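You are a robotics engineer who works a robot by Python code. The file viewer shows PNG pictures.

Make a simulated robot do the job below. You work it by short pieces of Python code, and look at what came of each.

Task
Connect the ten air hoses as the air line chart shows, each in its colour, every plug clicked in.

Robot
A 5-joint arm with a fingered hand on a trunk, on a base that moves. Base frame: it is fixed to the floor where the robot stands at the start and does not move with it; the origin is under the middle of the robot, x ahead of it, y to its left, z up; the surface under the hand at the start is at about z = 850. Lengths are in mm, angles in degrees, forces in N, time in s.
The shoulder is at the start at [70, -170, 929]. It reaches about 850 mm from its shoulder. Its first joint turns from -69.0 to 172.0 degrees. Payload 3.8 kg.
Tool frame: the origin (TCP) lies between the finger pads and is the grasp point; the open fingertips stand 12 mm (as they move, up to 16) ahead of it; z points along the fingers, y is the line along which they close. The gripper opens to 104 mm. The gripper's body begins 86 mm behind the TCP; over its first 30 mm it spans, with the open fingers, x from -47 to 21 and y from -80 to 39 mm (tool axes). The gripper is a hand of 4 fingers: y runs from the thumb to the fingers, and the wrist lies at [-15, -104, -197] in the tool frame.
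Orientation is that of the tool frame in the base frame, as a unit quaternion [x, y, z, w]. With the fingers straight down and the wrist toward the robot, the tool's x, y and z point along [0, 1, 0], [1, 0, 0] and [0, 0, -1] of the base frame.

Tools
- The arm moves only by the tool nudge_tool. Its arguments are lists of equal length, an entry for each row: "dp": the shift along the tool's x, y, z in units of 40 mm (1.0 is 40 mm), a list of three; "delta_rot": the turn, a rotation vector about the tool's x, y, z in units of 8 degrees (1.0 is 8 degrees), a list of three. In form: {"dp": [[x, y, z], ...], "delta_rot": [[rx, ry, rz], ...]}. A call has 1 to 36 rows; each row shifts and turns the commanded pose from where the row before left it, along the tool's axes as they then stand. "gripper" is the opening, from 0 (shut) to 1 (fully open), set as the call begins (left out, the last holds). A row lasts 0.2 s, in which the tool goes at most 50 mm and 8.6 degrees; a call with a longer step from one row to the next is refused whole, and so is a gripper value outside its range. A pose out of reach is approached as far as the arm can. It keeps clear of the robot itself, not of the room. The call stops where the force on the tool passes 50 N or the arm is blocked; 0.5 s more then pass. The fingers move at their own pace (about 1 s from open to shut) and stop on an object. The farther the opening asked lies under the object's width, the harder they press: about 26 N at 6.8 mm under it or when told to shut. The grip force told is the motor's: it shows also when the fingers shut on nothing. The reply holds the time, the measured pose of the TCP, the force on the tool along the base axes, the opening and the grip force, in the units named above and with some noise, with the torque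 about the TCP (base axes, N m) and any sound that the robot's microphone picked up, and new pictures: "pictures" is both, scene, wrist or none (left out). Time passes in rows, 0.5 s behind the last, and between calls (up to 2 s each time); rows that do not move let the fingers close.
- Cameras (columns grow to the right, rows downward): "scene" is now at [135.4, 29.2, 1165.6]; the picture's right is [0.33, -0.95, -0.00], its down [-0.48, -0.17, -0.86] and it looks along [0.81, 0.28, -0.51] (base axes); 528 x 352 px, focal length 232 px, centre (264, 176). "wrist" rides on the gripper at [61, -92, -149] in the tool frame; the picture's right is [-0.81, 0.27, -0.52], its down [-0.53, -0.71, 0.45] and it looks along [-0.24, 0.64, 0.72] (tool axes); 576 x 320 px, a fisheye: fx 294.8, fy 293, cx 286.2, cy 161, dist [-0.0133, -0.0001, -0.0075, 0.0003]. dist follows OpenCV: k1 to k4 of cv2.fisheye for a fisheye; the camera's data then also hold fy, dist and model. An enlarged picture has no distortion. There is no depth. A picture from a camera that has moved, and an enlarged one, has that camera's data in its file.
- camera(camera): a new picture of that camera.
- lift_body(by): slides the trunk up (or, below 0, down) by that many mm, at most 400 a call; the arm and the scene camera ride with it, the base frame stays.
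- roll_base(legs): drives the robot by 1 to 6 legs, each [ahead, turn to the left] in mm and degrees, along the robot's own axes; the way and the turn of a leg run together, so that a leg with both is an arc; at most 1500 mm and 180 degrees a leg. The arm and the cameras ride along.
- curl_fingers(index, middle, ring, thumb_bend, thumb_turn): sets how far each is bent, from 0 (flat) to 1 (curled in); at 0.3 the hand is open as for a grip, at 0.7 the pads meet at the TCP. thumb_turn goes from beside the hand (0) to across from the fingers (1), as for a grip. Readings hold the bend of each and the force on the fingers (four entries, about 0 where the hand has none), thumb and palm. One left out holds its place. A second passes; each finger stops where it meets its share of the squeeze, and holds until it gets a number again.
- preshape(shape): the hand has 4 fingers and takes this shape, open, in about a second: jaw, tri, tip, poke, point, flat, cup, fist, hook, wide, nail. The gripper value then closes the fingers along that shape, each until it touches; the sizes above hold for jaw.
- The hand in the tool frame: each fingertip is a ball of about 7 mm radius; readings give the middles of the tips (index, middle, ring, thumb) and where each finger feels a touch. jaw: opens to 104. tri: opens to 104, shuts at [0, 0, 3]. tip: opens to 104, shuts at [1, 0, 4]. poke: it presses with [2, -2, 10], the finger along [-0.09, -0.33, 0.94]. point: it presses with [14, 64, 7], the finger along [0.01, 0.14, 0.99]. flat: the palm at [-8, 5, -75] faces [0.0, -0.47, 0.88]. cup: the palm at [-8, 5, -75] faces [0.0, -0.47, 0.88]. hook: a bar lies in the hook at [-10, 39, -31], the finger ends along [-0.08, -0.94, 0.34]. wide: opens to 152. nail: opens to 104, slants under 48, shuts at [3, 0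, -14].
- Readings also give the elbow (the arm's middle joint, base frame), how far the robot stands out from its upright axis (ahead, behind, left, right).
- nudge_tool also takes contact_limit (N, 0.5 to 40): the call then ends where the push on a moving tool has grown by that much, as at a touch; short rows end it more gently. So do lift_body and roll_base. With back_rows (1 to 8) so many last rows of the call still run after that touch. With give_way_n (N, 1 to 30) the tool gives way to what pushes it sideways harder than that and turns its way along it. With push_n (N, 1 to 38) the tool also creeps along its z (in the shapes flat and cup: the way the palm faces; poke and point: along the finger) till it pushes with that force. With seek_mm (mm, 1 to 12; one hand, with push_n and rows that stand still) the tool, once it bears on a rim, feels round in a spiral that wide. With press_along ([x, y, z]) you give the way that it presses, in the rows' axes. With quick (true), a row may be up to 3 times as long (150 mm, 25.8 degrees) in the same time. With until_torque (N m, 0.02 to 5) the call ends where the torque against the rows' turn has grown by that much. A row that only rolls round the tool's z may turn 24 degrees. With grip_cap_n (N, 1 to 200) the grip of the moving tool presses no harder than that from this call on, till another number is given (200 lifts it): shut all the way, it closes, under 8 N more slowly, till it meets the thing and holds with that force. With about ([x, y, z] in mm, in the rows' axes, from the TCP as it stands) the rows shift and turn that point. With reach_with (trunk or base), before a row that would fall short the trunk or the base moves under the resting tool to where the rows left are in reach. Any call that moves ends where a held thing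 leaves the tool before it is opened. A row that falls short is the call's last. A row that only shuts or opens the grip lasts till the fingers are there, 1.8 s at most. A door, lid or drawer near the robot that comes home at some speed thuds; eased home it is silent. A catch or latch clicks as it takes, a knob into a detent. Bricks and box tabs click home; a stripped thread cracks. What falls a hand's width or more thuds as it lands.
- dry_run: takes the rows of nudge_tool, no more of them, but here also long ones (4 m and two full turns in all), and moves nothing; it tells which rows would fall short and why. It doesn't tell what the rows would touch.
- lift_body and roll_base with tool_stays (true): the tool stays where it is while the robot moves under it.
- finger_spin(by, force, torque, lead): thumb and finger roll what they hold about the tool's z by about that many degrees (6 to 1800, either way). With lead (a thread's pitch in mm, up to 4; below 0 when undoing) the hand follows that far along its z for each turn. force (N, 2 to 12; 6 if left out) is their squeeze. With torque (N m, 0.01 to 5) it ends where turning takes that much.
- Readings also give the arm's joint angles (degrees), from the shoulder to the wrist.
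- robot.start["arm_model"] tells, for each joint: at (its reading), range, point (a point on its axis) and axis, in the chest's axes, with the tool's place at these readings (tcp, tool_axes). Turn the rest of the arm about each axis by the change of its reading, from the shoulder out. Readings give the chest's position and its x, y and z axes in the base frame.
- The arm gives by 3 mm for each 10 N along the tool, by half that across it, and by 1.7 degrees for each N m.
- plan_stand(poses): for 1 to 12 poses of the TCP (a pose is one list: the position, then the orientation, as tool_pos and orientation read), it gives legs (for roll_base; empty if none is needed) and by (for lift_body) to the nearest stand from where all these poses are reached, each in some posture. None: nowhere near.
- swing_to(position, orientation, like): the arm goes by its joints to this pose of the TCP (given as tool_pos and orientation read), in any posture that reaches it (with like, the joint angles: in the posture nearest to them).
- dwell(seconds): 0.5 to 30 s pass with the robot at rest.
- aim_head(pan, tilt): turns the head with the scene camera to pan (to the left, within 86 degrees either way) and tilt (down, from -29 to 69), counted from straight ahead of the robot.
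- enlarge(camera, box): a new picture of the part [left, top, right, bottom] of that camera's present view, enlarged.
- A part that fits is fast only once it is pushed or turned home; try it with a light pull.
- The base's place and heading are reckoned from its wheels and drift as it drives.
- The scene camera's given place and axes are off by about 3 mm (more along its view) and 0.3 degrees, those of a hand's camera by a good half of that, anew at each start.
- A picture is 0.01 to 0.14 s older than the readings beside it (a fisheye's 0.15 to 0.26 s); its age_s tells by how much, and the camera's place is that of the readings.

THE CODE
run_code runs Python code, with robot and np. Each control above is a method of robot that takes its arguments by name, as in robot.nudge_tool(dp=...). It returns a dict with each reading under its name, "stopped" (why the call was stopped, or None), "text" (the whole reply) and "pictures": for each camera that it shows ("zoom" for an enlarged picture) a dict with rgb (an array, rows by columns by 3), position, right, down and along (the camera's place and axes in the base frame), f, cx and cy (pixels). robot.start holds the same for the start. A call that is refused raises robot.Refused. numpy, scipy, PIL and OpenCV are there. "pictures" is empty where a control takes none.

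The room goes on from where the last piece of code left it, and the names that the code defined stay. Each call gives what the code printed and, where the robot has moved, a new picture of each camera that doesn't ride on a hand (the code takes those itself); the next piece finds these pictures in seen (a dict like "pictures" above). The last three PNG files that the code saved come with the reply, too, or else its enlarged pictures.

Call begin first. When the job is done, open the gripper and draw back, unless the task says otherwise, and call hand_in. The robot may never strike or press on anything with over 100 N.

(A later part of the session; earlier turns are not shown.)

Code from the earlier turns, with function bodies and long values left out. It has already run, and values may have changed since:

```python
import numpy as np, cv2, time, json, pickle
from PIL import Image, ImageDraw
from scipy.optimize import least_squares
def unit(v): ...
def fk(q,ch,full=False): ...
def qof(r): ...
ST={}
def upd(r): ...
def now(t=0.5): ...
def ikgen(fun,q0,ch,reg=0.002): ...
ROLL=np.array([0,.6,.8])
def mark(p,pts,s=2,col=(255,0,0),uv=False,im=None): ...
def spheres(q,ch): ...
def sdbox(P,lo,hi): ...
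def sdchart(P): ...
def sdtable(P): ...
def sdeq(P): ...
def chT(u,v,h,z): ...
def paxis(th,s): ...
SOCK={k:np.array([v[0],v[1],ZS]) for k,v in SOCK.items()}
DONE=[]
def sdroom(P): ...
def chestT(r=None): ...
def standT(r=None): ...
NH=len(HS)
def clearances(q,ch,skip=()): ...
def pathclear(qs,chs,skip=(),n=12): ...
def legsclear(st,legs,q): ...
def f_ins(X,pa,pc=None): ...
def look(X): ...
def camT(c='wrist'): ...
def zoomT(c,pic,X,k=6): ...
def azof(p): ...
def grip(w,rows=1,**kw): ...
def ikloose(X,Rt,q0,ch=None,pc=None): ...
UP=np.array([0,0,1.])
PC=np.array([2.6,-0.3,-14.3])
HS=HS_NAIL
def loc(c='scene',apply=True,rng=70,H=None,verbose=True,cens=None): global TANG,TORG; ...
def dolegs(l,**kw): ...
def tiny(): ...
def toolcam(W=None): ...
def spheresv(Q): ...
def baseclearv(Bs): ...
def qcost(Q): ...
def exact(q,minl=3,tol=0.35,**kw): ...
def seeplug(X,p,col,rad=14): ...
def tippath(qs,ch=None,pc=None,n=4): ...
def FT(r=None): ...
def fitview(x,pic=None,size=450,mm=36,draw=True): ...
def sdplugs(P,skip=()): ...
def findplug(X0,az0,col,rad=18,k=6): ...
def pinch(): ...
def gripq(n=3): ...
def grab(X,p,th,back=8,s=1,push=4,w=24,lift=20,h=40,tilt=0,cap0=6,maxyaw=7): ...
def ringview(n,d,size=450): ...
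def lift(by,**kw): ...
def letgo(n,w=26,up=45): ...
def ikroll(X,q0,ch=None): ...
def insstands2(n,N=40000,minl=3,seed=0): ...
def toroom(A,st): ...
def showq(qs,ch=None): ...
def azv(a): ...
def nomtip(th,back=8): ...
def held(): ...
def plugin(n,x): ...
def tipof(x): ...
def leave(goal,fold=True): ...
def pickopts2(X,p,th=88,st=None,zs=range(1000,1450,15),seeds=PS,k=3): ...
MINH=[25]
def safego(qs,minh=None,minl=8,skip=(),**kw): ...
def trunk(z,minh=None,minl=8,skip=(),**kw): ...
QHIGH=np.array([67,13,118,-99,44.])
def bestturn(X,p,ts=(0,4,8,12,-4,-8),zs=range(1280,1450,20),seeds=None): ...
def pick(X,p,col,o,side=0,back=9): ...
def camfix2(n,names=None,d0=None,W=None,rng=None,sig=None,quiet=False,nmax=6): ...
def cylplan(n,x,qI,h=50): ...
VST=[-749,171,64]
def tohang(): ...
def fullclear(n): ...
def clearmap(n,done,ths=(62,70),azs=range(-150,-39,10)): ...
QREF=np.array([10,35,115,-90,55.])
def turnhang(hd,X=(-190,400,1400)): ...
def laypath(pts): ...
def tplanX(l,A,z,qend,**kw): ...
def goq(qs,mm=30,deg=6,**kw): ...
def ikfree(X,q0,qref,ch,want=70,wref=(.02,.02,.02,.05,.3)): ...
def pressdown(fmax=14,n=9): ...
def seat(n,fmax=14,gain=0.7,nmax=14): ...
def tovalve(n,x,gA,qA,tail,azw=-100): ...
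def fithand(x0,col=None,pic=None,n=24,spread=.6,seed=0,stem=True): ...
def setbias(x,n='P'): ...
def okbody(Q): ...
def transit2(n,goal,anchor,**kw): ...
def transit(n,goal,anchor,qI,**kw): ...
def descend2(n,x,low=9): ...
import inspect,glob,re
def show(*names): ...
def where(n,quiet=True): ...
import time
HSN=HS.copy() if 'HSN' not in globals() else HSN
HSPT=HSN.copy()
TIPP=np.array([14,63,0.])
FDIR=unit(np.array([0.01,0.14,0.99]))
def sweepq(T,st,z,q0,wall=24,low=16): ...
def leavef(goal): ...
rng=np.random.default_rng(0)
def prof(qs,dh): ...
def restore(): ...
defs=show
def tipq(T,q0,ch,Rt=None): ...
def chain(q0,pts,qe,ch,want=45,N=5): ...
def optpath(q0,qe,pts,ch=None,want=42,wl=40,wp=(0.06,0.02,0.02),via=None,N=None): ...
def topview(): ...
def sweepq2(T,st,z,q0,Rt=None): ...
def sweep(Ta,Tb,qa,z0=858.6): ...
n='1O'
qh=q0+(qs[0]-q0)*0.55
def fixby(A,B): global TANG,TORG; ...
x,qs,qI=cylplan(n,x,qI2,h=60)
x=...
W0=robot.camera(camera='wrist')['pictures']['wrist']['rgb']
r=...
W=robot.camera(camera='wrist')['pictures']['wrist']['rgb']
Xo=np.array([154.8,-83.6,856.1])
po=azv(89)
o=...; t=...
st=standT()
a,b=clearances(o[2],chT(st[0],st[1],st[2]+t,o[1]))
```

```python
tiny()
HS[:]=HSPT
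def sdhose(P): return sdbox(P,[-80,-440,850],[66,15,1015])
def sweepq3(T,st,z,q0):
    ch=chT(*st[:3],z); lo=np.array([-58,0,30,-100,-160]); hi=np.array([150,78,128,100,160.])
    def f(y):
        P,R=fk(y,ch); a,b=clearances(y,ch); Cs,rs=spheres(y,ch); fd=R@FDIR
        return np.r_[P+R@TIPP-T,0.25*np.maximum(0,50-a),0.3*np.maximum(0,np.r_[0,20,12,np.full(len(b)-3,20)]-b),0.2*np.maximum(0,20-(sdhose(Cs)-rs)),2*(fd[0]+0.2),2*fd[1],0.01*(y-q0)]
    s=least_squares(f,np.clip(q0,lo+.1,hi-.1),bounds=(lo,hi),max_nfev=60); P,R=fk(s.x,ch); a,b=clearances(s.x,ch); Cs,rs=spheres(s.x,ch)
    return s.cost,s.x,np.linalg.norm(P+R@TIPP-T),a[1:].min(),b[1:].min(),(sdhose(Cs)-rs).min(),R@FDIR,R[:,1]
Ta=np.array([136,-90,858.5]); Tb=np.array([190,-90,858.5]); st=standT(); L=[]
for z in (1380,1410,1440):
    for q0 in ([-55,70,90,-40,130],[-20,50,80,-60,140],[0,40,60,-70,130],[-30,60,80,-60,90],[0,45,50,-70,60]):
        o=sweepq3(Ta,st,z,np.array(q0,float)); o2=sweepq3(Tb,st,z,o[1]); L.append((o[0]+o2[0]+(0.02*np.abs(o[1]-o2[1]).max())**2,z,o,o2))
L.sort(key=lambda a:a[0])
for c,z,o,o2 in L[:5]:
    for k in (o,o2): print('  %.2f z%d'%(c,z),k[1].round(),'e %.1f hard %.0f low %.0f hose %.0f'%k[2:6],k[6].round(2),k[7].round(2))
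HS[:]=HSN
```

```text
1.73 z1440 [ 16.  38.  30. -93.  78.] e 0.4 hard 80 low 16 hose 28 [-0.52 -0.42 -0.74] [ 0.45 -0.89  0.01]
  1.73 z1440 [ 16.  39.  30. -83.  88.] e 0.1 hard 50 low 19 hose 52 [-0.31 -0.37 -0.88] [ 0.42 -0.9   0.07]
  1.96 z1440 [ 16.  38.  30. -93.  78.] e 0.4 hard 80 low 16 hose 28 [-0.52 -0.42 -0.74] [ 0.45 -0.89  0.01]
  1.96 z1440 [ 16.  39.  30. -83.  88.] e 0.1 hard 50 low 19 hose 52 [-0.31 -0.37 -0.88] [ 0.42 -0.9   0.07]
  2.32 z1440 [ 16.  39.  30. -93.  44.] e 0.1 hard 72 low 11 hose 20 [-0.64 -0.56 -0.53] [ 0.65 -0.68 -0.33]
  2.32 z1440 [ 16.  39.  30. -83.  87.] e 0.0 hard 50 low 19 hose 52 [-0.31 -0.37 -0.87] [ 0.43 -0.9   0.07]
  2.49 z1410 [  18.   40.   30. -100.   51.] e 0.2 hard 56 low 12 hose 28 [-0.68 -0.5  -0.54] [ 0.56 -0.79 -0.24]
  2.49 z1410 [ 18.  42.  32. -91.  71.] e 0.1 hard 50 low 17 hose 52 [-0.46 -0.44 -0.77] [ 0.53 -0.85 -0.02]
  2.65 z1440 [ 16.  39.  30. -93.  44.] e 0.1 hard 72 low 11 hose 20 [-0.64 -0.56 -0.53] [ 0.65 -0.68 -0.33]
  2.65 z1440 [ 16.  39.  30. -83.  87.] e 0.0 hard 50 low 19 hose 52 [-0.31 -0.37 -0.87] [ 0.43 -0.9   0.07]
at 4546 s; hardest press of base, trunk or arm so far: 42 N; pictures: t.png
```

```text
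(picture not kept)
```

```python
tiny()
upd(robot.preshape(shape='point')); HS[:]=HSPT; qa=L[0][2][1]; qb=L[0][3][1]; ch=chestT(); q0=qof(now())
q1=tipq(np.array([170,-100,965.]),qa,ch); qm=(q0+q1)/2
def hoseclear(qs,ch):
    m=999
    for a,b in zip(qs[:-1],qs[1:]):
        for t in np.linspace(0,1,8): Cs,rs=spheres(np.array(a)*(1-t)+np.array(b)*t,ch); m=min(m,(sdhose(Cs)-rs).min())
    return round(m)
print(q1.round(),pathclear([q0,q1,qa],ch),hoseclear([q0,q1,qa],ch),standT())
```

```text
[  18.   43.   35. -101.   72.] (np.float64(10.6), np.float64(38.1), np.float64(137.0)) 28 [-474.78  135.23   55.34 1482.7 ]
at 4548 s; hardest press of base, trunk or arm so far: 42 N; pictures: scene, t.png
```

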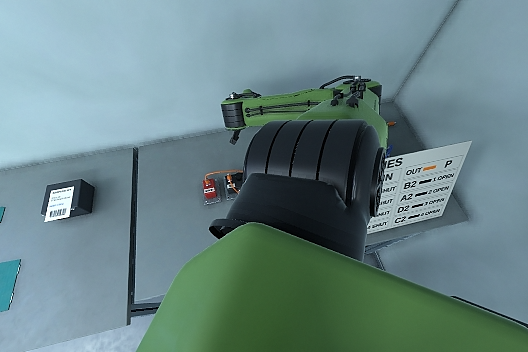

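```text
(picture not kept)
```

```python
tiny()
print([ (a.round()) for a in prof([q0,q1,qa],0)])
best=None
for i in range(500):
    qm=np.clip((q0+q1)/2+rng.normal(size=5)*[10,8,8,6,15],[-55,3,30,-105,0],[60,75,133,30,150]); h,l=prof([q0,qm,q1],0); c=np.minimum(h,70).sum()+np.minimum(l,90).sum()+5*h[1:].min()
    if best is None or c>best[0]: best=(c,qm)
qm=best[1]; print(qm.round(),[a.round() for a in prof([q0,qm,q1],0)],pathclear([q0,qm,q1,qa],ch),hoseclear([q0,qm,q1,qa],ch))
```

```text
[array([63., 29., 13., 12., 31., 41., 48., 56., 64., 72., 80.]), array([189., 190., 175., 153., 129., 107.,  95.,  81.,  67.,  52.,  38.])]
[-26.  52.  72. -97.  74.] [array([63., 60., 64., 70., 82., 84., 85., 75., 69., 59., 41.]), array([189., 172., 156., 139., 122., 105., 106., 102.,  97., 102., 107.])] (np.float64(41.2), np.float64(38.1), np.float64(109.3)) 12
at 4548 s; hardest press of base, trunk or arm so far: 42 N; pictures: t.png
```

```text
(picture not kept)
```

```python
tiny()
safego([qm,q1],mm=20); now(1); Xo,po=seeplug(Xo,po,'o'); pv=ST['pv']
safego(qa,mm=12); now(1); W=camT(); P,R=toolcam(W); print('tip',(P+R@TIPP).round(1))
Image.fromarray(np.hstack([cv2.resize(np.array(mark(W,[Xo,Ta],1)),(864,480)),cv2.resize(pv,(480,480))])).save('a.png')
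```

```text
plug [154.44 -84.95 856.1 ] az 87.9 score 157 off [ 0.06 -3.03 -0.52]
tip [135.9 -90.4 901.9]
at 4557 s; hardest press of base, trunk or arm so far: 42 N; pictures: scene, t.png, a.png
```

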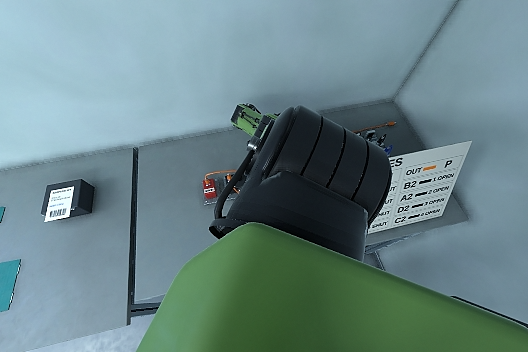

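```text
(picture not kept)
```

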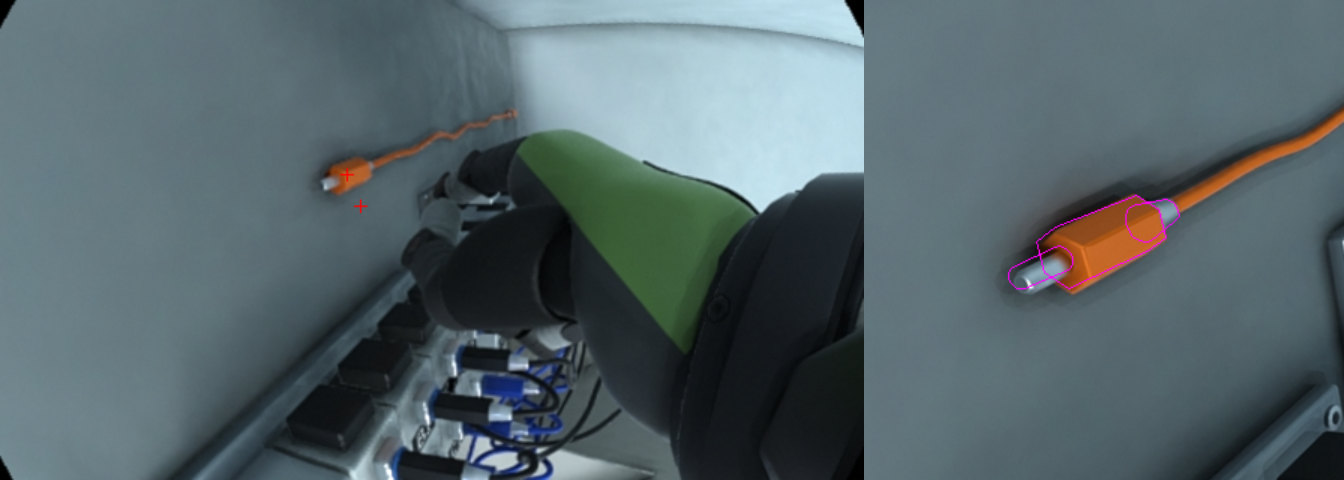

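```python
tiny()
st=standT(); Ta=np.array([132,-90,858.5]); o=sweepq3(Ta,st,1440,qa); qa=o[1]; print(o[1].round(),np.round(o[2:6]))
exact(qa,mm=8); now(); P,R=toolcam(); T=P+R@TIPP
r=upd(robot.lift_body(by=float(855-T[2]),contact_limit=1.5)); s_=r['stopped']; r=now(); P,R=toolcam(); T=P+R@TIPP; print('down',T.round(1),FT().round(1),bool(s_),r['finger forces'])
assert T[2]<860
upd(robot.lift_body(by=3)); now(); ch=chestT(); q=qof(ST['r']); P,R=fk(q,ch); T0=P+R@TIPP; P2,R2=toolcam(); T=P2+R2@TIPP; qs=[]
for t in np.linspace(0,1,7)[1:]:
    q=sweepq3(T0+t*np.array([188-T[0],0,0.5]),standT(),standT()[3],q)[1]; qs.append(q); P,R=fk(q,ch); print(q.round(1),(P+R@TIPP).round(1))
c=pathclear([qof(ST['r'])]+qs,ch); print(c); assert c[0]>35
r=safego(qs,minl=-3,mm=3,deg=1.5,contact_limit=4); s_=r['stopped']; r=now(); P,R=toolcam(); T=P+R@TIPP; print('swept',T.round(1),FT().round(1),s_)
q=tipq(fk(qof(r),ch)[0]+fk(qof(r),ch)[1]@TIPP+[-8,0,3],qof(r),ch); safego(q,minl=-3,mm=4); lift(1482-standT()[3]); now()
Xo,po=seeplug(np.array([204,-88,856.1]),azv(85),'o')
W=camT(); Image.fromarray(np.hstack([cv2.resize(np.array(mark(W,[Xo],1)),(864,480)),cv2.resize(ST['pv'],(480,480))])).save('a.png')
```

```text
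[ 16.  37.  30. -94.  80.] [ 1. 80. 17. 25.]
down [132.4 -92.1 858.3] [-0.2 -0.   0.5] True [0.0, 0.0, 0.0, 0.0, 0.0, 0.0]
[ 16.   37.6  30.  -92.1  83.5] [139.9 -89.5 860.5]
[ 16.1  37.8  30.  -90.3  88. ] [149.3 -89.5 860.6]
[ 16.1  38.   30.  -88.4  93.3] [158.7 -89.5 860.6]
[ 16.1  38.2  30.  -86.3  98.9] [168.1 -89.5 860.7]
[ 14.1  38.5  33.  -85.1 100.9] [177.5 -89.5 860.8]
[ 11.9  38.7  36.2 -83.6 104.8] [186.9 -89.5 860.8]
(np.float64(49.9), np.float64(3.0), np.float64(102.0))
swept [188.  -90.8 859.7] [ 0.4 -0.4  0.2] None
plug [203.35 -88.44 856.1 ] az 74.3 score 140 off [ 1.12  0.44 -0.07]
at 4572 s; hardest press of base, trunk or arm so far: 42 N; pictures: scene, t.png, a.png
```

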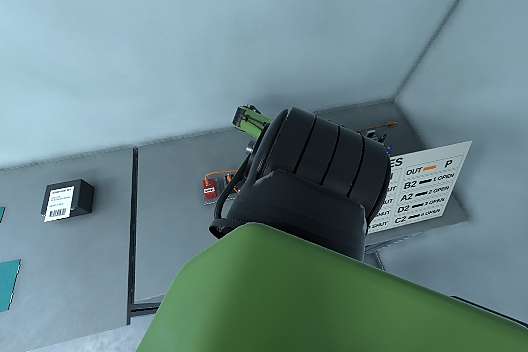

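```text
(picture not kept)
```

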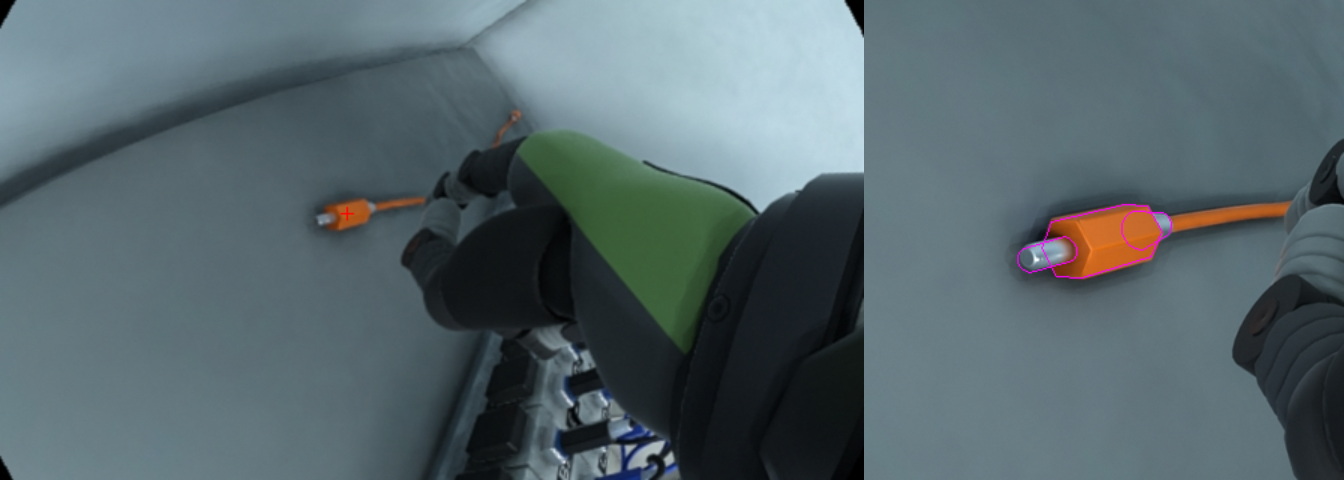

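```python
tiny()
ch=chestT(); q=tipq(np.array([185,-110,965.]),qof(ST['r'])+[-10,3,15,-5,5],ch); print(q.round(),pathclear([qof(ST['r']),q],ch),hoseclear([qof(ST['r']),q],ch)); safego(q,mm=15)
upd(robot.preshape(shape='nail')); grip(26,4,grip_cap_n=200); HS[:]=HSN; now()
Xo,po=seeplug(Xo,po,'o'); st=standT(); L=[]
for t in (-12,-8,-4,0,4,8,12):
    for o in pickopts2(Xo,po,st=np.r_[st[:2],st[2]+t,0],zs=range(1280,1450,15),seeds=[np.array([-55,70,74,-15,125.]),np.array([0,35,60,-70,100.]),np.array([20,30,50,-70,80.])],k=0)[:2]:
        ch=chT(st[0],st[1],st[2]+t,o[1]); Cs,rs=spheres(o[2],ch); L.append((o[0],t,o)); print(t,'cost %.2f z %d'%o[:2],o[2].round(),'chart %.0f wall %.0f base %.0f hose %.0f'%((sdchart(Cs)-rs).min(),(sdroom(Cs)-rs).min(),baseclearv(np.array([[st[0],st[1],st[2]+t,o[1]]]))[0],(sdhose(Cs)-rs).min()),'arm low %.0f'%clearances(o[2],ch)[1][NH:].min(),o[4])
```

```text
[ -3.  43.  61. -97. 112.] (np.float64(56.9), np.float64(45.9), np.float64(130.6)) 44
plug [202.33 -87.65 856.1 ] az 74.2 score 164 off [ 0.71  0.   -1.37]
-12 cost 9.46 z 1295 [-64.  95.  86. -24. 149.] chart 88 wall 44 base 51 hose -28 arm low 40 {'th': 82.2, 'yaw': 1.2, 'tilt': 2.2}
-8 cost 8.07 z 1310 [-65.  91.  84. -26. 149.] chart 92 wall 45 base 51 hose -28 arm low 40 {'th': 84.5, 'yaw': 0.4, 'tilt': 2.9}
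-4 cost 4.20 z 1325 [-65.  86.  81. -24. 147.] chart 94 wall 44 base 51 hose -24 arm low 43 {'th': 85.2, 'yaw': 0.5, 'tilt': 1.9}
0 cost 1.86 z 1340 [-65.  80.  76. -20. 144.] chart 95 wall 43 base 51 hose -19 arm low 47 {'th': 85.3, 'yaw': 0.9, 'tilt': 0.4}
0 cost 6.16 z 1355 [-55.  72.  73. -18. 133.] chart 73 wall 44 base 51 hose -25 arm low 42 {'th': 82.3, 'yaw': 1.4, 'tilt': 1.5}
4 cost 1.09 z 1355 [-63.  74.  72. -19. 141.] chart 92 wall 43 base 51 hose -18 arm low 47 {'th': 85.9, 'yaw': 0.6, 'tilt': 0.4}
4 cost 3.30 z 1370 [-56.  68.  69. -17. 133.] chart 76 wall 44 base 51 hose -22 arm low 45 {'th': 83.9, 'yaw': 1.1, 'tilt': 1.1}
8 cost 0.52 z 1370 [-62.  68.  68. -17. 139.] chart 89 wall 43 base 51 hose -17 arm low 48 {'th': 86.6, 'yaw': 0.4, 'tilt': 0.3}
8 cost 1.69 z 1385 [-55.  63.  64. -15. 132.] chart 78 wall 44 base 51 hose -20 arm low 46 {'th': 85.2, 'yaw': 0.8, 'tilt': 0.8}
12 cost 0.21 z 1385 [-60.  63.  63. -15. 137.] chart 87 wall 43 base 51 hose -16 arm low 49 {'th': 87.3, 'yaw': 0.2, 'tilt': 0.2}
12 cost 0.81 z 1400 [-54.  59.  58. -12. 131.] chart 78 wall 43 base 51 hose -18 arm low 47 {'th': 86.2, 'yaw': 0.5, 'tilt': 0.6}
at 4577 s; hardest press of base, trunk or arm so far: 42 N; pictures: scene, t.png
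```

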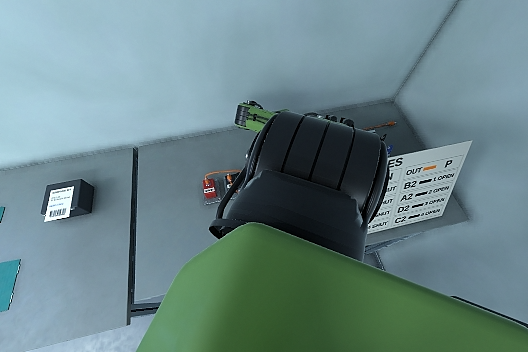

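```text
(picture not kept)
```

```python
tiny()
L=[]
for t in (12,14,16,18,20):
    for o in pickopts2(Xo,po,st=np.r_[st[:2],st[2]+t,0],zs=range(1370,1450,8),seeds=[np.array([-58,62,62,-15,135.])],k=0)[:1]:
        ch=chT(st[0],st[1],st[2]+t,o[1]); Cs,rs=spheres(o[2],ch); L.append((o[0],t,o)); print(t,'cost %.2f z %d'%o[:2],o[2].round(),'chart %.0f wall %.0f base %.0f hose %.0f'%((sdchart(Cs)-rs).min(),(sdroom(Cs)-rs).min(),baseclearv(np.array([[st[0],st[1],st[2]+t,o[1]]]))[0],(sdhose(Cs)-rs).min()),'arm low %.0f'%clearances(o[2],ch)[1][NH:].min(),o[4])
ch=chestT(); q0=qof(ST['r']); qs=optpath(q0,[-52,68,100,-75,120],[(170,-110,1000),(150,-120,1030)],want=55,wl=80); showq(qs); print(pathclear([q0]+qs,ch),hoseclear([q0]+qs,ch))
for t in (14,16): print(t,legsclear(standT(),[[0,t]],qs[-1])[:2])
```

```text
12 cost 0.11 z 1378 [-63.  65.  65. -16. 140.] chart 92 wall 43 base 51 hose -15 arm low 50 {'th': 87.9, 'yaw': 0.0, 'tilt': 0.0}
14 cost 0.10 z 1386 [-61.  62.  61. -14. 138.] chart 90 wall 43 base 51 hose -14 arm low 50 {'th': 88.1, 'yaw': -0.0, 'tilt': -0.0}
16 cost 0.10 z 1394 [-60.  59.  58. -12. 137.] chart 89 wall 43 base 47 hose -14 arm low 50 {'th': 88.3, 'yaw': -0.1, 'tilt': -0.1}
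18 cost 0.10 z 1410 [-55.  55.  51.  -9. 133.] chart 83 wall 43 base 42 hose -15 arm low 50 {'th': 87.9, 'yaw': 0.0, 'tilt': 0.0}
20 cost 0.10 z 1418 [-53.  52.  47.  -7. 131.] chart 83 wall 43 base 37 hose -14 arm low 50 {'th': 88.1, 'yaw': -0.0, 'tilt': -0.0}
[-20.  52.  74. -92. 114.] [ 170. -109. 1001.] x [ 0.88  0.44 -0.16] z [ 0.07 -0.46 -0.89] hard 93 low 98
[-38.  59.  89. -89. 116.] [ 151. -122. 1022.] x [ 0.73  0.64 -0.24] z [ 0.15 -0.49 -0.86] hard 100 low 88
[-52.  68. 100. -75. 120.] [ 138.  -75. 1022.] x [ 0.42  0.87 -0.25] z [ 0.19 -0.35 -0.92] hard 111 low 79
(np.float64(72.8), np.float64(79.0), np.float64(131.7)) 26
14 (np.float64(51.46501408753409), np.float64(79.64405532824381))
16 (np.float64(46.70226913847978), np.float64(78.21144729923358))
at 4577 s; hardest press of base, trunk or arm so far: 42 N; pictures: t.png
```

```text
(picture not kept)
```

```python
tiny()
Xo0=Xo.copy(); safego(qs,mm=20); dolegs([0,0,17.3]); now(1)
W=camT(); loc('wrist'); 
o=pickopts2(Xo,po,zs=range(1386,1430,6),seeds=[np.array([-57,57,54,-10,135.])],k=2)[0]
st=standT(); zt=o[1]; Rt=fk(o[2],chT(*st[:3],zt))[1]; zv=zt+42; qv=ikloose(Xo+42*UP-40*po-[4,0,0],Rt,o[2],chT(*st[:3],zv)); q0=qof(ST['r']); ch=chestT(); P,R=fk(qv,ch); X1=P+R@PC; X0=pinch()
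qs=optpath(q0,qv,[X0+(X1-X0)*t for t in (.25,.5,.75)],want=48,wl=70); showq(qs); print(pathclear([q0]+qs,ch),hoseclear([q0]+qs,ch),pathclear([qv,qv],[ch,chT(*st[:3],zv)]))
Image.fromarray(np.array(mark(camT(),[Xo,SOCK['P'],SOCK['OUT']],2))).save('a.png')
```

```text
legs [[0.0, 17.0]] stand [-475.3  133.7   73.  1482. ] 
loc: too few []
cost 0.10 z 1404 [-57.  56.  54. -10. 134.] hard 43 {'th': 88.2, 'yaw': -0.1, 'tilt': -0.1}
cost 0.11 z 1410 [-55.  55.  52.  -9. 132.] hard 43 {'th': 87.8, 'yaw': 0.0, 'tilt': 0.1}
[-56.  65.  92. -66. 123.] [178.  59. 991.] x [ 0.18  0.95 -0.26] z [ 0.23 -0.29 -0.93] hard 71 low 101
[-58.  62.  82. -52. 126.] [182.  -3. 961.] x [ 0.21  0.95 -0.22] z [ 0.15 -0.25 -0.96] hard 65 low 80
[-58.  57.  67. -31. 129.] [185. -65. 935.] x [ 0.25  0.96 -0.11] z [ 0.06 -0.13 -0.99] hard 59 low 73
[-58.  54.  50.  -6. 133.] [ 187. -126.  934.] x [0.28 0.96 0.02] z [-0.02  0.02 -1.  ] hard 55 low 76
(np.float64(54.3), np.float64(73.4), np.float64(109.8)) 23 (np.float64(55.4), np.float64(40.0), np.float64(88.2))
at 4583 s; hardest press of base, trunk or arm so far: 42 N; pictures: scene, t.png, a.png
```

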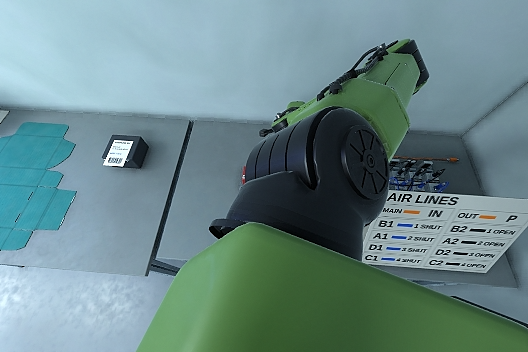

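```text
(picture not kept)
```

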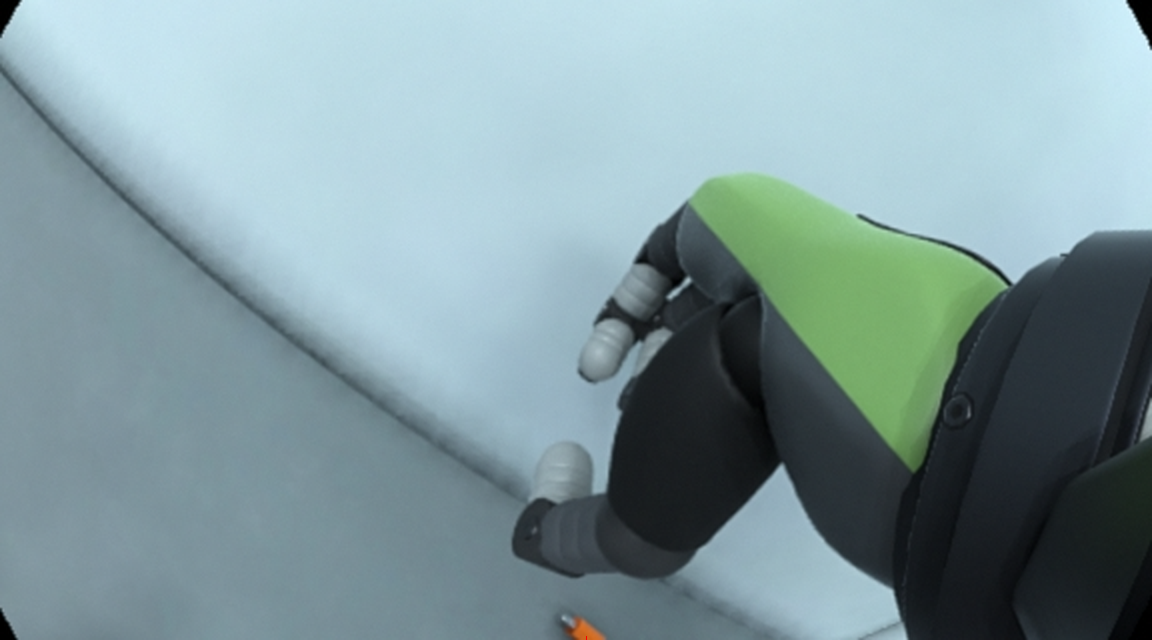

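```python
tiny()
safego(qs,mm=18); trunk(zv); exact(qv,mm=15); now(); ST['col']='o'; X,p=seeplug(Xo,po,'o'); pv=ST['pv']; fixby(X,Xo0); X,p=seeplug(Xo0,po,'o')
W=camT(); Image.fromarray(np.hstack([cv2.resize(np.array(mark(W,[X],1)),(864,480)),cv2.resize(ST['pv'],(480,480))])).save('a.png')
```

```text
plug [205.39 -84.31 856.1 ] az 74.2 score 177 off [ 1.04 -1.06  1.04]
rot -0.33 [-476.6  136.    72.7 1446.4]
plug [202.28 -87.57 856.1 ] az 73.4 score 178 off [ 1.03 -1.06  1.04]
at 4588 s; hardest press of base, trunk or arm so far: 42 N; pictures: scene, t.png, a.png
```

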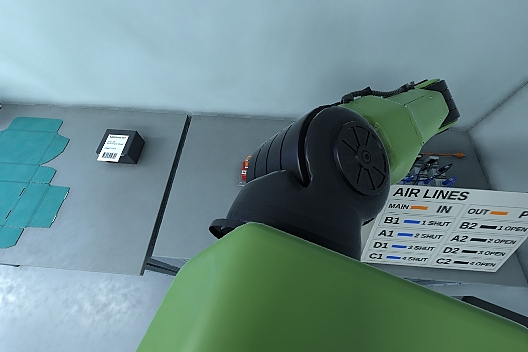

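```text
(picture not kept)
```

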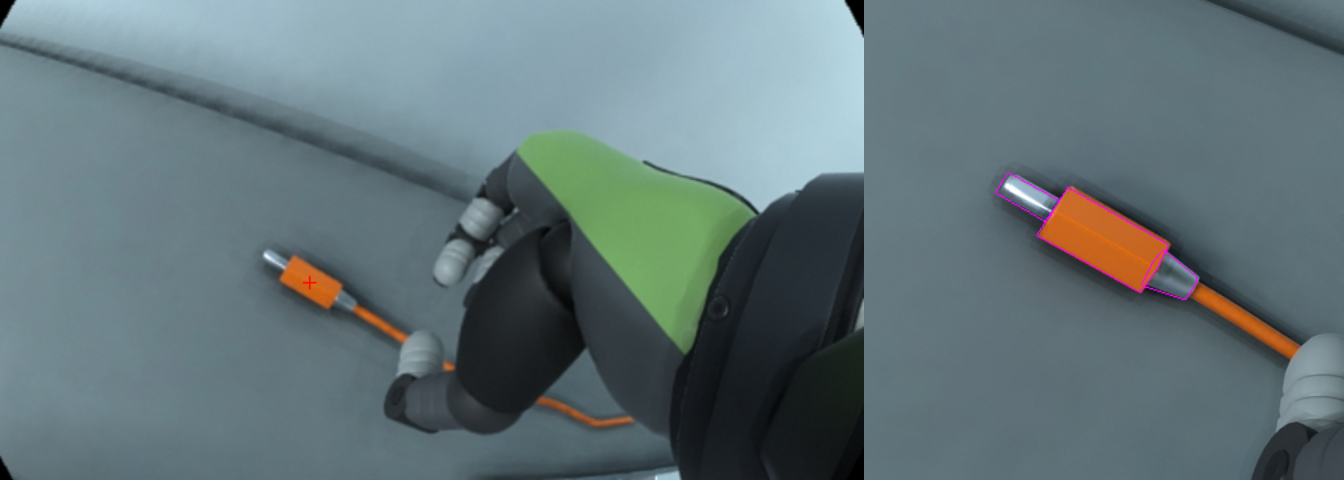

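```python
tiny()
x0=grab(X,p,88,back=9); now(1); g=gripq(); print(g); x=fithand(x0); ST['tip']=tipof(x)
Image.fromarray(fitview(x)).save('a.png')
if g[0]<2.3:
    trunk(1478,minl=0); held(); q0=qof(ST['r']); print(pinch().round()); ch=chestT()
    qs=optpath(q0,QHIGH,[(200,-95,990),(200,-90,1040),(200,-80,1100),(198,-60,1170),(195,-30,1240),(190,20,1310),(180,100,1380),(140,250,1480)],via=[[-50,68,85,-40,100],[-10,45,100,-90,80]],want=42)
    showq(qs); print(pathclear([q0]+qs,ch),hoseclear([q0]+qs,ch))
```

```text
grab [87.8, 0.1, -0.3] down [ 0.7 -0.3  1.3] (2.1, 0.2) on table (1.9, 14.9, 25.8) lifted (0.5, 13.2, 25.3)
(0.2, 13.2, 25.9)
inhand th=-88.0 yaw=-0.7 roll=-19 tip=[ 37.3  -2.2 -13.4] (+-0.0) score=0.41 axis-mid=[ 0.  -0.1 -0. ] grip at -9.0
[199. -96. 933.]
[-58.  59.  70. -48. 106.] [ 199. -101.  962.] x [ 0.09  0.84 -0.53] z [ 0.13 -0.54 -0.83] hard 46 low 75
[-58.  63.  79. -74.  77.] [ 201.  -94. 1029.] x [-0.05  0.42 -0.91] z [ 0.2  -0.89 -0.42] hard 46 low 72
[-58.  67.  85. -91.  50.] [ 200.  -82. 1097.] x [-0.2  -0.07 -0.98] z [ 0.23 -0.97  0.02] hard 49 low 91
[ -58.   71.   88. -104.   24.] [ 199.  -61. 1161.] x [-0.35 -0.48 -0.81] z [ 0.25 -0.88  0.41] hard 52 low 131
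[ -58.   73.   92. -104.   -1.] [ 202.  -27. 1173.] x [-0.52 -0.69 -0.5 ] z [ 0.44 -0.72  0.54] hard 55 low 170
[ -58.   78.  102. -104.  -14.] [ 201.   45. 1181.] x [-0.48 -0.83 -0.3 ] z [ 0.65 -0.56  0.51] hard 63 low 179
[ -30.   80.  117. -104.  -16.] [ 194.  237. 1245.] x [-0.31 -0.64 -0.7 ] z [ 0.78 -0.6   0.2 ] hard 76 low 277
[  21.   72.  131. -104.    1.] [ 148.  390. 1473.] x [-0.2   0.44 -0.87] z [ 0.87 -0.33 -0.36] hard 127 low 383
[ 67.  13. 118. -99.  44.] [ -72.  640. 1636.] x [-0.66  0.42  0.63] z [ 0.05  0.86 -0.52] hard 315 low 410
(np.float64(41.6), np.float64(70.3), np.float64(110.0)) 6
at 4604 s; hardest press of base, trunk or arm so far: 42 N; pictures: scene, t.png, a.png
```

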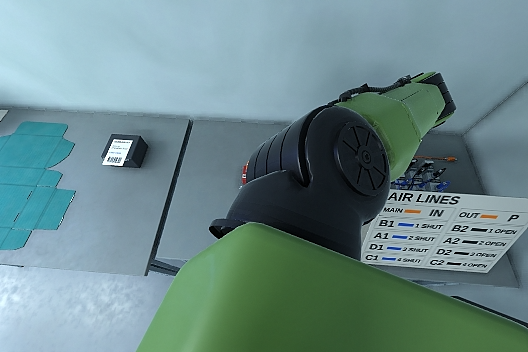

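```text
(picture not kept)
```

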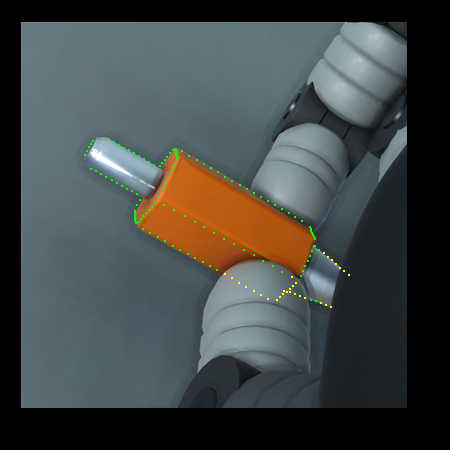

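```python
tiny()
code='''
def optpath2(q0,qe,pts,want=42,wl=40,wp=(0.06,0.02,0.02),via=None,xd=None,wx=2.0,hose=15):
    st=standT(); q0=np.array(q0,float); qe=np.array(qe,float); n=len(pts); pts=np.array(pts,float); lo=np.tile([-58,0,20,-104,-160],n); hi=np.tile([150,80,132,104,160.],n)
    K=[q0]+[np.array(v,float) for v in (via or [])]+[qe]; y0=np.array([np.interp(np.linspace(0,1,n+2)[1:-1],np.linspace(0,1,len(K)),[k[j] for k in K]) for j in range(5)]).T.ravel()
    def f(y):
        Q=np.vstack([q0,y.reshape(n,5),qe]); Qa=np.vstack([Q[1:-1],(Q[1:]+Q[:-1])/2]); P,R,C,r=spheresv(Qa); Cw=toroom(C.reshape(-1,3),st); T=toroom(P+R@PC,st)[:n]; Xa=toroom(P+R@PC+R[:,:,0],st)[:n]-T
        m=lambda d:(d.reshape(len(Qa),-1)-r).min(1)
        h=m(np.minimum(sdchart(Cw),sdroom(Cw))); l=m(np.minimum(np.minimum(sdtable(Cw),sdeq(Cw)),sdplugs(Cw))); ho=m(sdbox(Cw,[-80,-440,850],[66,15,1015]))
        return np.r_[((T-pts)*wp).ravel(),0.2*np.maximum(0,want-h),0.2*np.maximum(0,wl-l),0.1*np.maximum(0,hose-ho),(np.diff(Q,axis=0)*[.05,.05,.05,.03,.03]).ravel(),[] if xd is None else wx*(Xa-xd).ravel()]
    s=least_squares(f,np.clip(y0,lo+.1,hi-.1),bounds=(lo,hi),max_nfev=60); return list(s.x.reshape(n,5))+[qe]
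'''
open('lib89.py','w').write(code); exec(code)
qs=optpath2(q0,QHIGH,[(200,-50,970),(200,10,1020),(198,80,1080),(195,160,1150),(190,240,1230),(180,320,1320),(130,430,1450)],via=[[-50,62,95,-60,125],[-5,45,115,-90,95]],want=48,xd=np.array([-0.1,0.99,0.1]))
showq(qs); print(pathclear([q0]+qs,ch),hoseclear([q0]+qs,ch))
```

```text
[-58.  59.  71. -36. 132.] [193. -46. 940.] x [ 0.27  0.96 -0.1 ] z [ 0.1  -0.14 -0.99] hard 53 low 80
[-58.  66.  87. -64. 130.] [201.  21. 993.] x [ 0.28  0.94 -0.21] z [ 0.27 -0.29 -0.92] hard 51 low 112
[-53.  71. 100. -87. 128.] [ 199.   95. 1059.] x [ 0.32  0.92 -0.23] z [ 0.42 -0.36 -0.83] hard 59 low 155
[ -42.   75.  109. -102.  119.] [ 196.  181. 1131.] x [ 0.32  0.92 -0.21] z [ 0.51 -0.35 -0.78] hard 66 low 209
[ -25.   75.  115. -104.  102.] [ 192.  283. 1201.] x [ 0.17  0.97 -0.18] z [ 0.54 -0.24 -0.81] hard 68 low 265
[  -0.   70.  120. -104.   79.] [ 183.  377. 1304.] x [-0.02  1.   -0.09] z [ 0.56 -0.07 -0.83] hard 78 low 358
[  33.   54.  123. -104.   57.] [ 132.  476. 1445.] x [-0.28  0.94  0.19] z [ 0.52  0.31 -0.79] hard 125 low 314
[ 67.  13. 118. -99.  44.] [ -72.  640. 1636.] x [-0.66  0.42  0.63] z [ 0.05  0.86 -0.52] hard 315 low 410
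(np.float64(44.9), np.float64(74.5), np.float64(109.6)) 25
at 4604 s; hardest press of base, trunk or arm so far: 42 N; pictures: t.png
```

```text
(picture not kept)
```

```python
tiny()
safego(qs[:5],mm=18,deg=3); held(); print(gripq(),FT().round(1))
safego(qs[5:],mm=20,deg=4); now(2); held(); print(gripq(),FT().round(1))
tip0=ST['tip']
for th in (64,72):
    nomtip(th); T=insstands2('OUT'); print(th,len(T)); 
    T=np.array(T); az=T[:,13]
    for a0 in range(-140,80,20):
        k=np.where((az>=a0)&(az<a0+20))[0]
        if len(k): print(a0,T[k[0]].round(1))
ST['tip']=tip0
```

```text
(0.6, 13.2, 25.7) [-0.  -0.4 -0.3]
(0.5, 12.9, 26.1) [-0.1  0.1 -0.4]
64 7446
-60 [-727.3  137.1   83.8 1374.1  -13.8   55.8   49.7  -83.3   50.4  220.7    8.5   96.5    0.   -49.6]
-40 [-669.5  281.1   92.6 1436.1  -52.4   47.6   58.3  -64.6   80.   226.9    8.1   71.4    0.1  -36.7]
-20 [-805.1  285.3   26.1 1223.1   28.5   31.1   72.8  -36.4  -42.9  184.5    8.5  108.2    0.1   -0. ]
0 [-772.4  283.8   12.9 1342.5   33.6   11.3   49.6  -12.9  -61.7  190.     9.9  131.9    0.     3.2]
20 [-628.3  132.6   23.6 1446.2    6.3    7.6   70.5   -5.8  -63.6  120.     9.1  140.3    0.    20. ]
40 [-685.7  208.9   47.3 1445.3  -11.8   43.4   55.7   24.5  -26.3   67.7    9.1  132.2    0.    40.1]
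60 [-690.5  329.7   53.5 1345.2  -23.7   60.8   26.8   72.7  -13.9   46.6    9.1   56.6    0.8   62.1]
72 5501
-20 [-727.6  335.3    5.5 1278.9   26.2    8.3   71.4  -20.6  -69.2  203.7    7.3   84.2    0.2   -0. ]
0 [-740.5   76.    22.5 1244.8   26.     5.2   79.1  -27.9  -72.1  108.8    8.4   65.9    0.1   19. ]
20 [-592.5   -1.9   27.5 1411.8    5.3   -2.9   74.9   -2.9  -79.8   76.6    8.4  202.8    0.1   28.3]
40 [-660.4  212.8   45.4 1459.9   -9.2   38.4   48.7   36.8  -38.    61.4    8.4  109.7    0.1   42.4]
60 [-679.1  321.3   47.3 1342.3  -21.    59.2   38.3   66.9  -21.6   38.3    8.4   52.5    0.8   60.6]
at 4626 s; hardest press of base, trunk or arm so far: 42 N; pictures: scene, t.png
```

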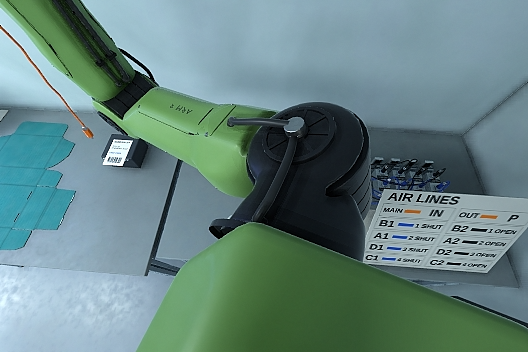

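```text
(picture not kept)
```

```python
tiny()
def byaz(n,th):
    nomtip(th); T=np.array(insstands2(n,minl=0)); print(n,th,len(T),DONE[-1])
    if not len(T): return T
    az=T[:,13]
    for a0 in range(-100,80,15):
        k=np.where((az>=a0)&(az<a0+15))[0]
        if len(k): print('  ',a0,T[k[0]].round(1))
    return T
DONE.append('OUT'); TP=byaz('P',88); DONE.remove('OUT')
DONE.append('P'); TO=byaz('OUT',88); DONE.remove('P')
ST['tip']=tip0
```

```text
P 88 1677 OUT
   -25 [-778.1  518.4   15.6 1147.2   32.7   44.9   51.1   -3.4  -50.2  171.2    0.3   70.7    2.2  -12.9]
   -10 [-765.5  559.5   23.3 1152.9   18.2   60.4   43.2   13.1  -31.   145.5    0.3   55.5    2.2   -5.7]
   5 [-871.4  317.9   35.7 1123.7   21.    58.1   54.5   -0.6  -34.3  100.3    0.3   86.6    2.2    5.6]
OUT 88 4596 P
   -25 [-781.1  482.2   -4.5 1182.2   47.9    7.4   42.2   -0.4  -81.8  244.1    0.1   79.3    2.3  -10.1]
   -10 [-767.1  645.8   23.3 1152.9   18.2   60.4   43.2   13.1  -31.   230.9    0.3   57.2    2.2   -5.7]
   5 [-789.1  520.6   28.5 1202.    10.9   58.    45.4   24.6  -30.4  168.4    0.3   81.4    2.2   11.5]
   20 [-751.1  428.3   31.9 1272.6    2.1   54.1   44.5   41.9  -32.7  109.1    0.3   64.6    2.2   28.9]
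   35 [-774.8  329.9   40.1 1252.7   -1.5   58.1   44.5   48.3  -28.7   66.9    0.3  127.4    2.2   42.3]
   50 [-725.   368.9   38.8 1260.2   -6.8   59.9   39.2   64.1  -27.5   53.9    0.3   64.9    2.2   50.2]
   65 [-745.2  326.6   44.1 1169.8   -8.    70.3   34.8   77.7  -17.9   32.2    0.3  103.7    4.7   65.1]
at 4626 s; hardest press of base, trunk or arm so far: 42 N; pictures: t.png
```

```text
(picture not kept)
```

```python
tiny()
import io,contextlib
def pivscan(n,st,th1=62,zs=range(1130,1400,15),seeds=([-35,79,79,-90,42],[21,58,54,0,-34],[26,8,75,-20,-70])):
    tip,pa=ST['tip']; th0=np.degrees(np.arctan2(pa[0],pa[2])); out=[]
    for z in zs:
        ch=chT(*st[:3],z); bc=baseclearv(np.array([[*st[:3],z]],float))[0]
        if bc<35: continue
        for seed in seeds:
            q0,e=ikgen(f_ins(SOCK[n]-5*UP,pa,pc=tip),np.array(seed,float),ch)
            if e>0.3: continue
            q=q0; P,R=fk(q,ch); X0=P+R@ST['gp']; Ls=[]
            for th in np.linspace(th0,th1,5):
                q,e=ikgen(f_ins(X0,unit(paxis(th,1)+[0,pa[1],0]),pc=ST['gp']),q,ch)
                if e>0.3: break
                a,b=clearances(q,ch,[n]); Ls.append(np.r_[q,b[2:NH].min(),a.min(),b[NH:].min(),azof(fk(q,ch)[1]@ROLL),2+b[2:NH].argmin()])
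            if len(Ls)<5: continue
            Ls=np.array(Ls); sing=np.abs(np.diff(Ls[:,:5],axis=0)).max()
            out.append((qcost(Ls[:,:5]).max()+(0.2*max(0,14-Ls[:,5].min()))**2+(0.05*max(0,55-Ls[:,6].min()))**2+(0.05*max(0,30-Ls[:,7].min()))**2+(0.1*max(0,sing-15))**2,z,Ls,bc))
    out.sort(key=lambda a:a[0]); return out[0] if out else None
def rep(n,st,**kw):
    o=pivscan(n,st,**kw)
    if o: c,z,Ls,bc=o; print(n,st,'cost %.2f z %d'%(c,z),Ls[0,:5].round(),Ls[-1,:5].round(),'low',Ls[:,5].round(),Ls[:,9],'hard %.0f arm %.0f base %.0f'%(Ls[:,6].min(),Ls[:,7].min(),bc),'az',Ls[[0,-1],8].round())
    else: print(n,st,None)
t0=time.time(); DONE.append('OUT')
for h in (64,52,40,28): rep('P',[-749,171,h],zs=range(1130,1330,25))
DONE.remove('OUT'); DONE.append('P')
for h in (64,52,40,28,16): rep('OUT',[-749,171,h],zs=range(1130,1400,25))
DONE.remove('P'); print(time.time()-t0)
```

```text
P [-749, 171, 64] cost 11.79 z 1230 [-58.  91.  89. -86.  61.] [   2.   66.   64. -100.   32.] low [-1. -2.  2.  8. 14.] [ 5. 18. 18. 10. 10.] hard 113 arm 58 base 90 az [-24. -64.]
P [-749, 171, 52] cost 9.43 z 1180 [-57. 107.  98. -84.  63.] [ -3.  69.  93. -87.  20.] low [ 2.  3.  5. 11. 20.] [ 5.  5.  5.  5. 18.] hard 71 arm 65 base 90 az [-17. -34.]
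P [-749, 171, 40] cost 39.63 z 1305 [ -4.  52.  57.  35. -35.] [ -7.  55.  82. -19. -10.] low [-10. -10.  -9.  -3.  -2.] [7. 7. 7. 7. 6.] hard -26 arm 65 base 90 az [42. 17.]
P [-749, 171, 28] cost 15.23 z 1305 [ 10.  33.  69.   6. -54.] [ 15.  31.  79. -32. -39.] low [-5. -4. -2.  0.  3.] [6. 6. 6. 6. 6.] hard 39 arm 65 base 90 az [20.  6.]
OUT [-749, 171, 64] cost 5.59 z 1330 [ -1.  55.   6.  82. -32.] [-24.  65.  33.  63.  -8.] low [15. 14. 16. 17. 17.] [ 2. 21.  2.  2.  2.] hard 24 arm 39 base 90 az [62. 70.]
OUT [-749, 171, 52] cost 0.58 z 1380 [  1.  46.  33.  53. -41.] [-13.  55.  63.  13. -13.] low [15. 16. 16. 17. 17.] [2. 2. 2. 2. 2.] hard 43 arm 65 base 90 az [48. 40.]
OUT [-749, 171, 40] cost 0.26 z 1380 [  8.  34.  50.  27. -53.] [  7.  36.  70. -14. -32.] low [15. 16. 15. 13. 11.] [2. 2. 3. 3. 3.] hard 81 arm 65 base 90 az [33. 19.]
OUT [-749, 171, 28] cost 0.53 z 1380 [ 20.  19.  48.  18. -69.] [ 21.  19.  63. -17. -52.] low [10. 11. 11. 10. 11.] [3. 3. 3. 3. 3.] hard 124 arm 65 base 90 az [20. 14.]
OUT [-749, 171, 16] cost 1.64 z 1330 [ 27.   5.  54.   7. -82.] [ 29.   6.  64. -25. -66.] low [ 8.  9.  9. 10. 12.] [3. 3. 3. 3. 3.] hard 148 arm 65 base 90 az [13. 11.]
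32.29103708267212
at 4626 s; hardest press of base, trunk or arm so far: 42 N; pictures: t.png
```

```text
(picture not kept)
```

```python
tiny()
leave([-749,171,17],fold=False); held(); print(gripq(),pinch().round())
q0=qof(ST['r']); ch=chestT(); qh=ikfree(np.array([-126,231,1400.]),np.array([40,0,120,-104,54.]),QREF,ch); print(qh.round(),pathclear([q0,qh],ch),tippath([q0,qh],n=4))
```

```text
legs [[0.0, -82.0], [-137.0, 0.0]] stand [-610.6  158.8  -10.1 1478. ] 
legs [[0.0, 1.0], [-137.0, 0.0], [0.0, 24.0]] stand [-749.1  171.5   17.7 1476.9] 
[-749.2  171.7   17.  1476.9]
(0.5, 12.9, 25.5) [ -99.  122. 1635.]
[ 39.  -2. 122. -97.  55.] (np.float64(277.4), np.float64(457.2), np.float64(328.2)) [[-96, 155, 1575], [-99, 184, 1515], [-109, 209, 1456], [-126, 231, 1400]]
at 4645 s; hardest press of base, trunk or arm so far: 42 N; pictures: scene, t.png
```

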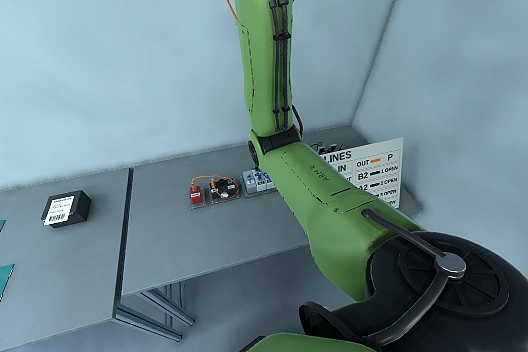

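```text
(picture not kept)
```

```python
tiny()
safego(qh,mm=22,deg=4); now(3)
qs=laypath([(-205,200,1330),(-205,200,1250),(-205,160,1205),(-195,100,1155),(-170,60,1100)]); showq(qs); print(np.round(pathclear([qof(ST['r'])]+qs,chestT())))
safego(qs[:1],mm=18,deg=4); now(3); safego(qs[1:],mm=14,deg=4); held(); print(gripq())
H=look([-100,170,860]); z=zoomT('scene',H,[-100,170,860],2.4)['rgb']; z2=zoomT('scene',H,[10,170,920],6)['rgb']
Image.fromarray(np.hstack([cv2.resize(z,(792,528)),cv2.resize(z2,(792,528))])).save('a.png')
```

```text
[  27.   -1.  132. -104.   52.] [-186.  208. 1323.] x [0.24 0.72 0.66] z [ 0.28  0.6  -0.75] hard 314 low 304
[  17.   -1.  131. -100.   55.] [-205.  200. 1250.] x [0.35 0.7  0.63] z [ 0.21  0.59 -0.78] hard 285 low 303
[ 12.   5. 129. -96.  55.] [-205.  160. 1205.] x [0.38 0.76 0.53] z [ 0.2   0.49 -0.85] hard 237 low 306
[  9.  14. 124. -94.  55.] [-195.  100. 1155.] x [0.44 0.82 0.37] z [ 0.15  0.33 -0.93] hard 170 low 271
[ 10.  17. 111. -89.  55.] [-170.   60. 1100.] x [0.51 0.82 0.25] z [ 0.07  0.24 -0.97] hard 113 low 206
[114. 206. 301.]
(0.2, 13.7, 26.3)
at 4667 s; hardest press of base, trunk or arm so far: 42 N; pictures: scene, t.png, a.png
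```

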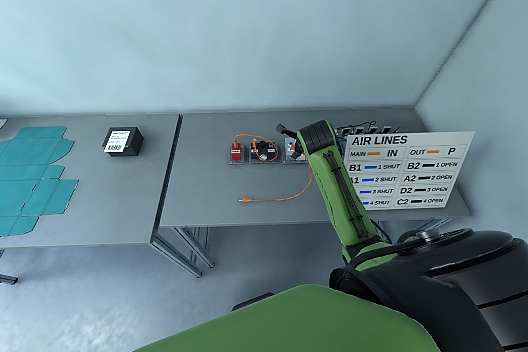

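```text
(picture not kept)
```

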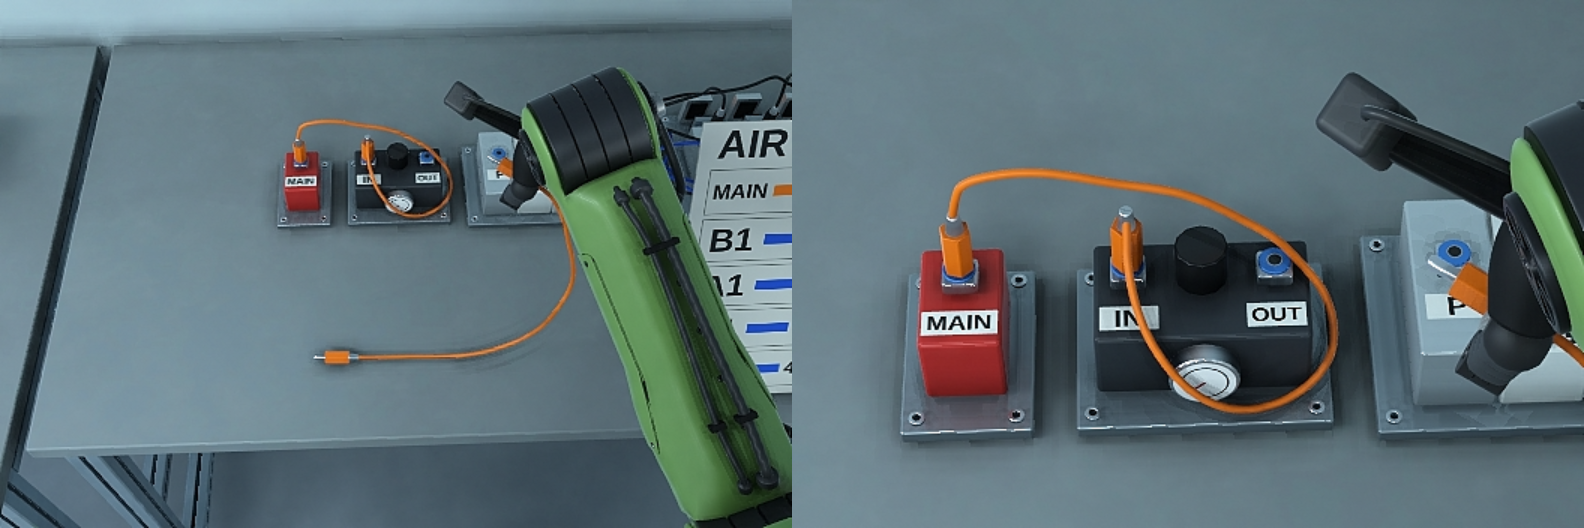

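```python
tiny()
LV=[zoomT('scene',camT('scene'),[10,170,920],6)]
Xt,pt,sc=findplug([-225,225,856],90,'o',rad=30)
x=fithand(x); ST['tip']=tipof(x); chg=chT(*VST,1478); qe=ikroll(np.array([-120,110,1050.]),np.array([-45,71,115,-100,54.]),chg)
plan=tplanX([47.5,0,0],(-175,150,853),standT()[3],qe,tmax=250,zmin=1030)
```

```text
head sees [-216.1  238.7] az 89 score 163
inhand th=-89.7 yaw=-0.1 roll=-22 tip=[ 37.6  -1.4 -14.1] (+-0.0) score=0.37 axis-mid=[-0.  -0.   0.8] grip at -9.3
[ 0. 12.] [ -1.  18. 110. -76.  63.] [-204.   48. 1037.] [-190.  163. 1037.] z [ 0.1  0.3 -0.9]
[ 0. 12.] [ -4.  34. 111. -79.  54.] [-159.   54. 1067.] [-148.  178. 1067.] z [ 0.1 -0.  -1. ]
[ 0. 12.] [-12.  43. 111. -78.  50.] [-148.   95. 1053.] [-146.  220. 1053.] z [ 0.1 -0.3 -1. ]
[ 0. 12.] [-21.  54. 105. -78.  53.] [-117.  110. 1044.] [-118.  241. 1044.] z [ 0.2 -0.5 -0.9]
cost 1.7 bad [] hard 99 low 151 tether 264 last [209. 137. 219.] base 90 end [-748.  170.   65. 1478.]
at 4669 s; hardest press of base, trunk or arm so far: 42 N; pictures: scene, t.png
```

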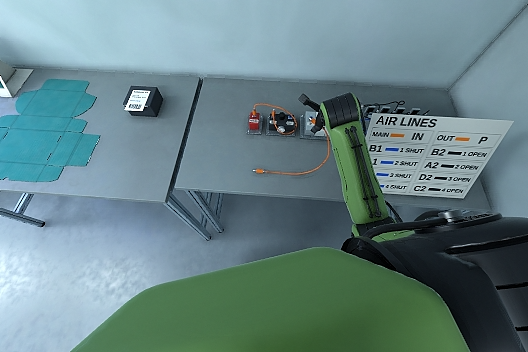

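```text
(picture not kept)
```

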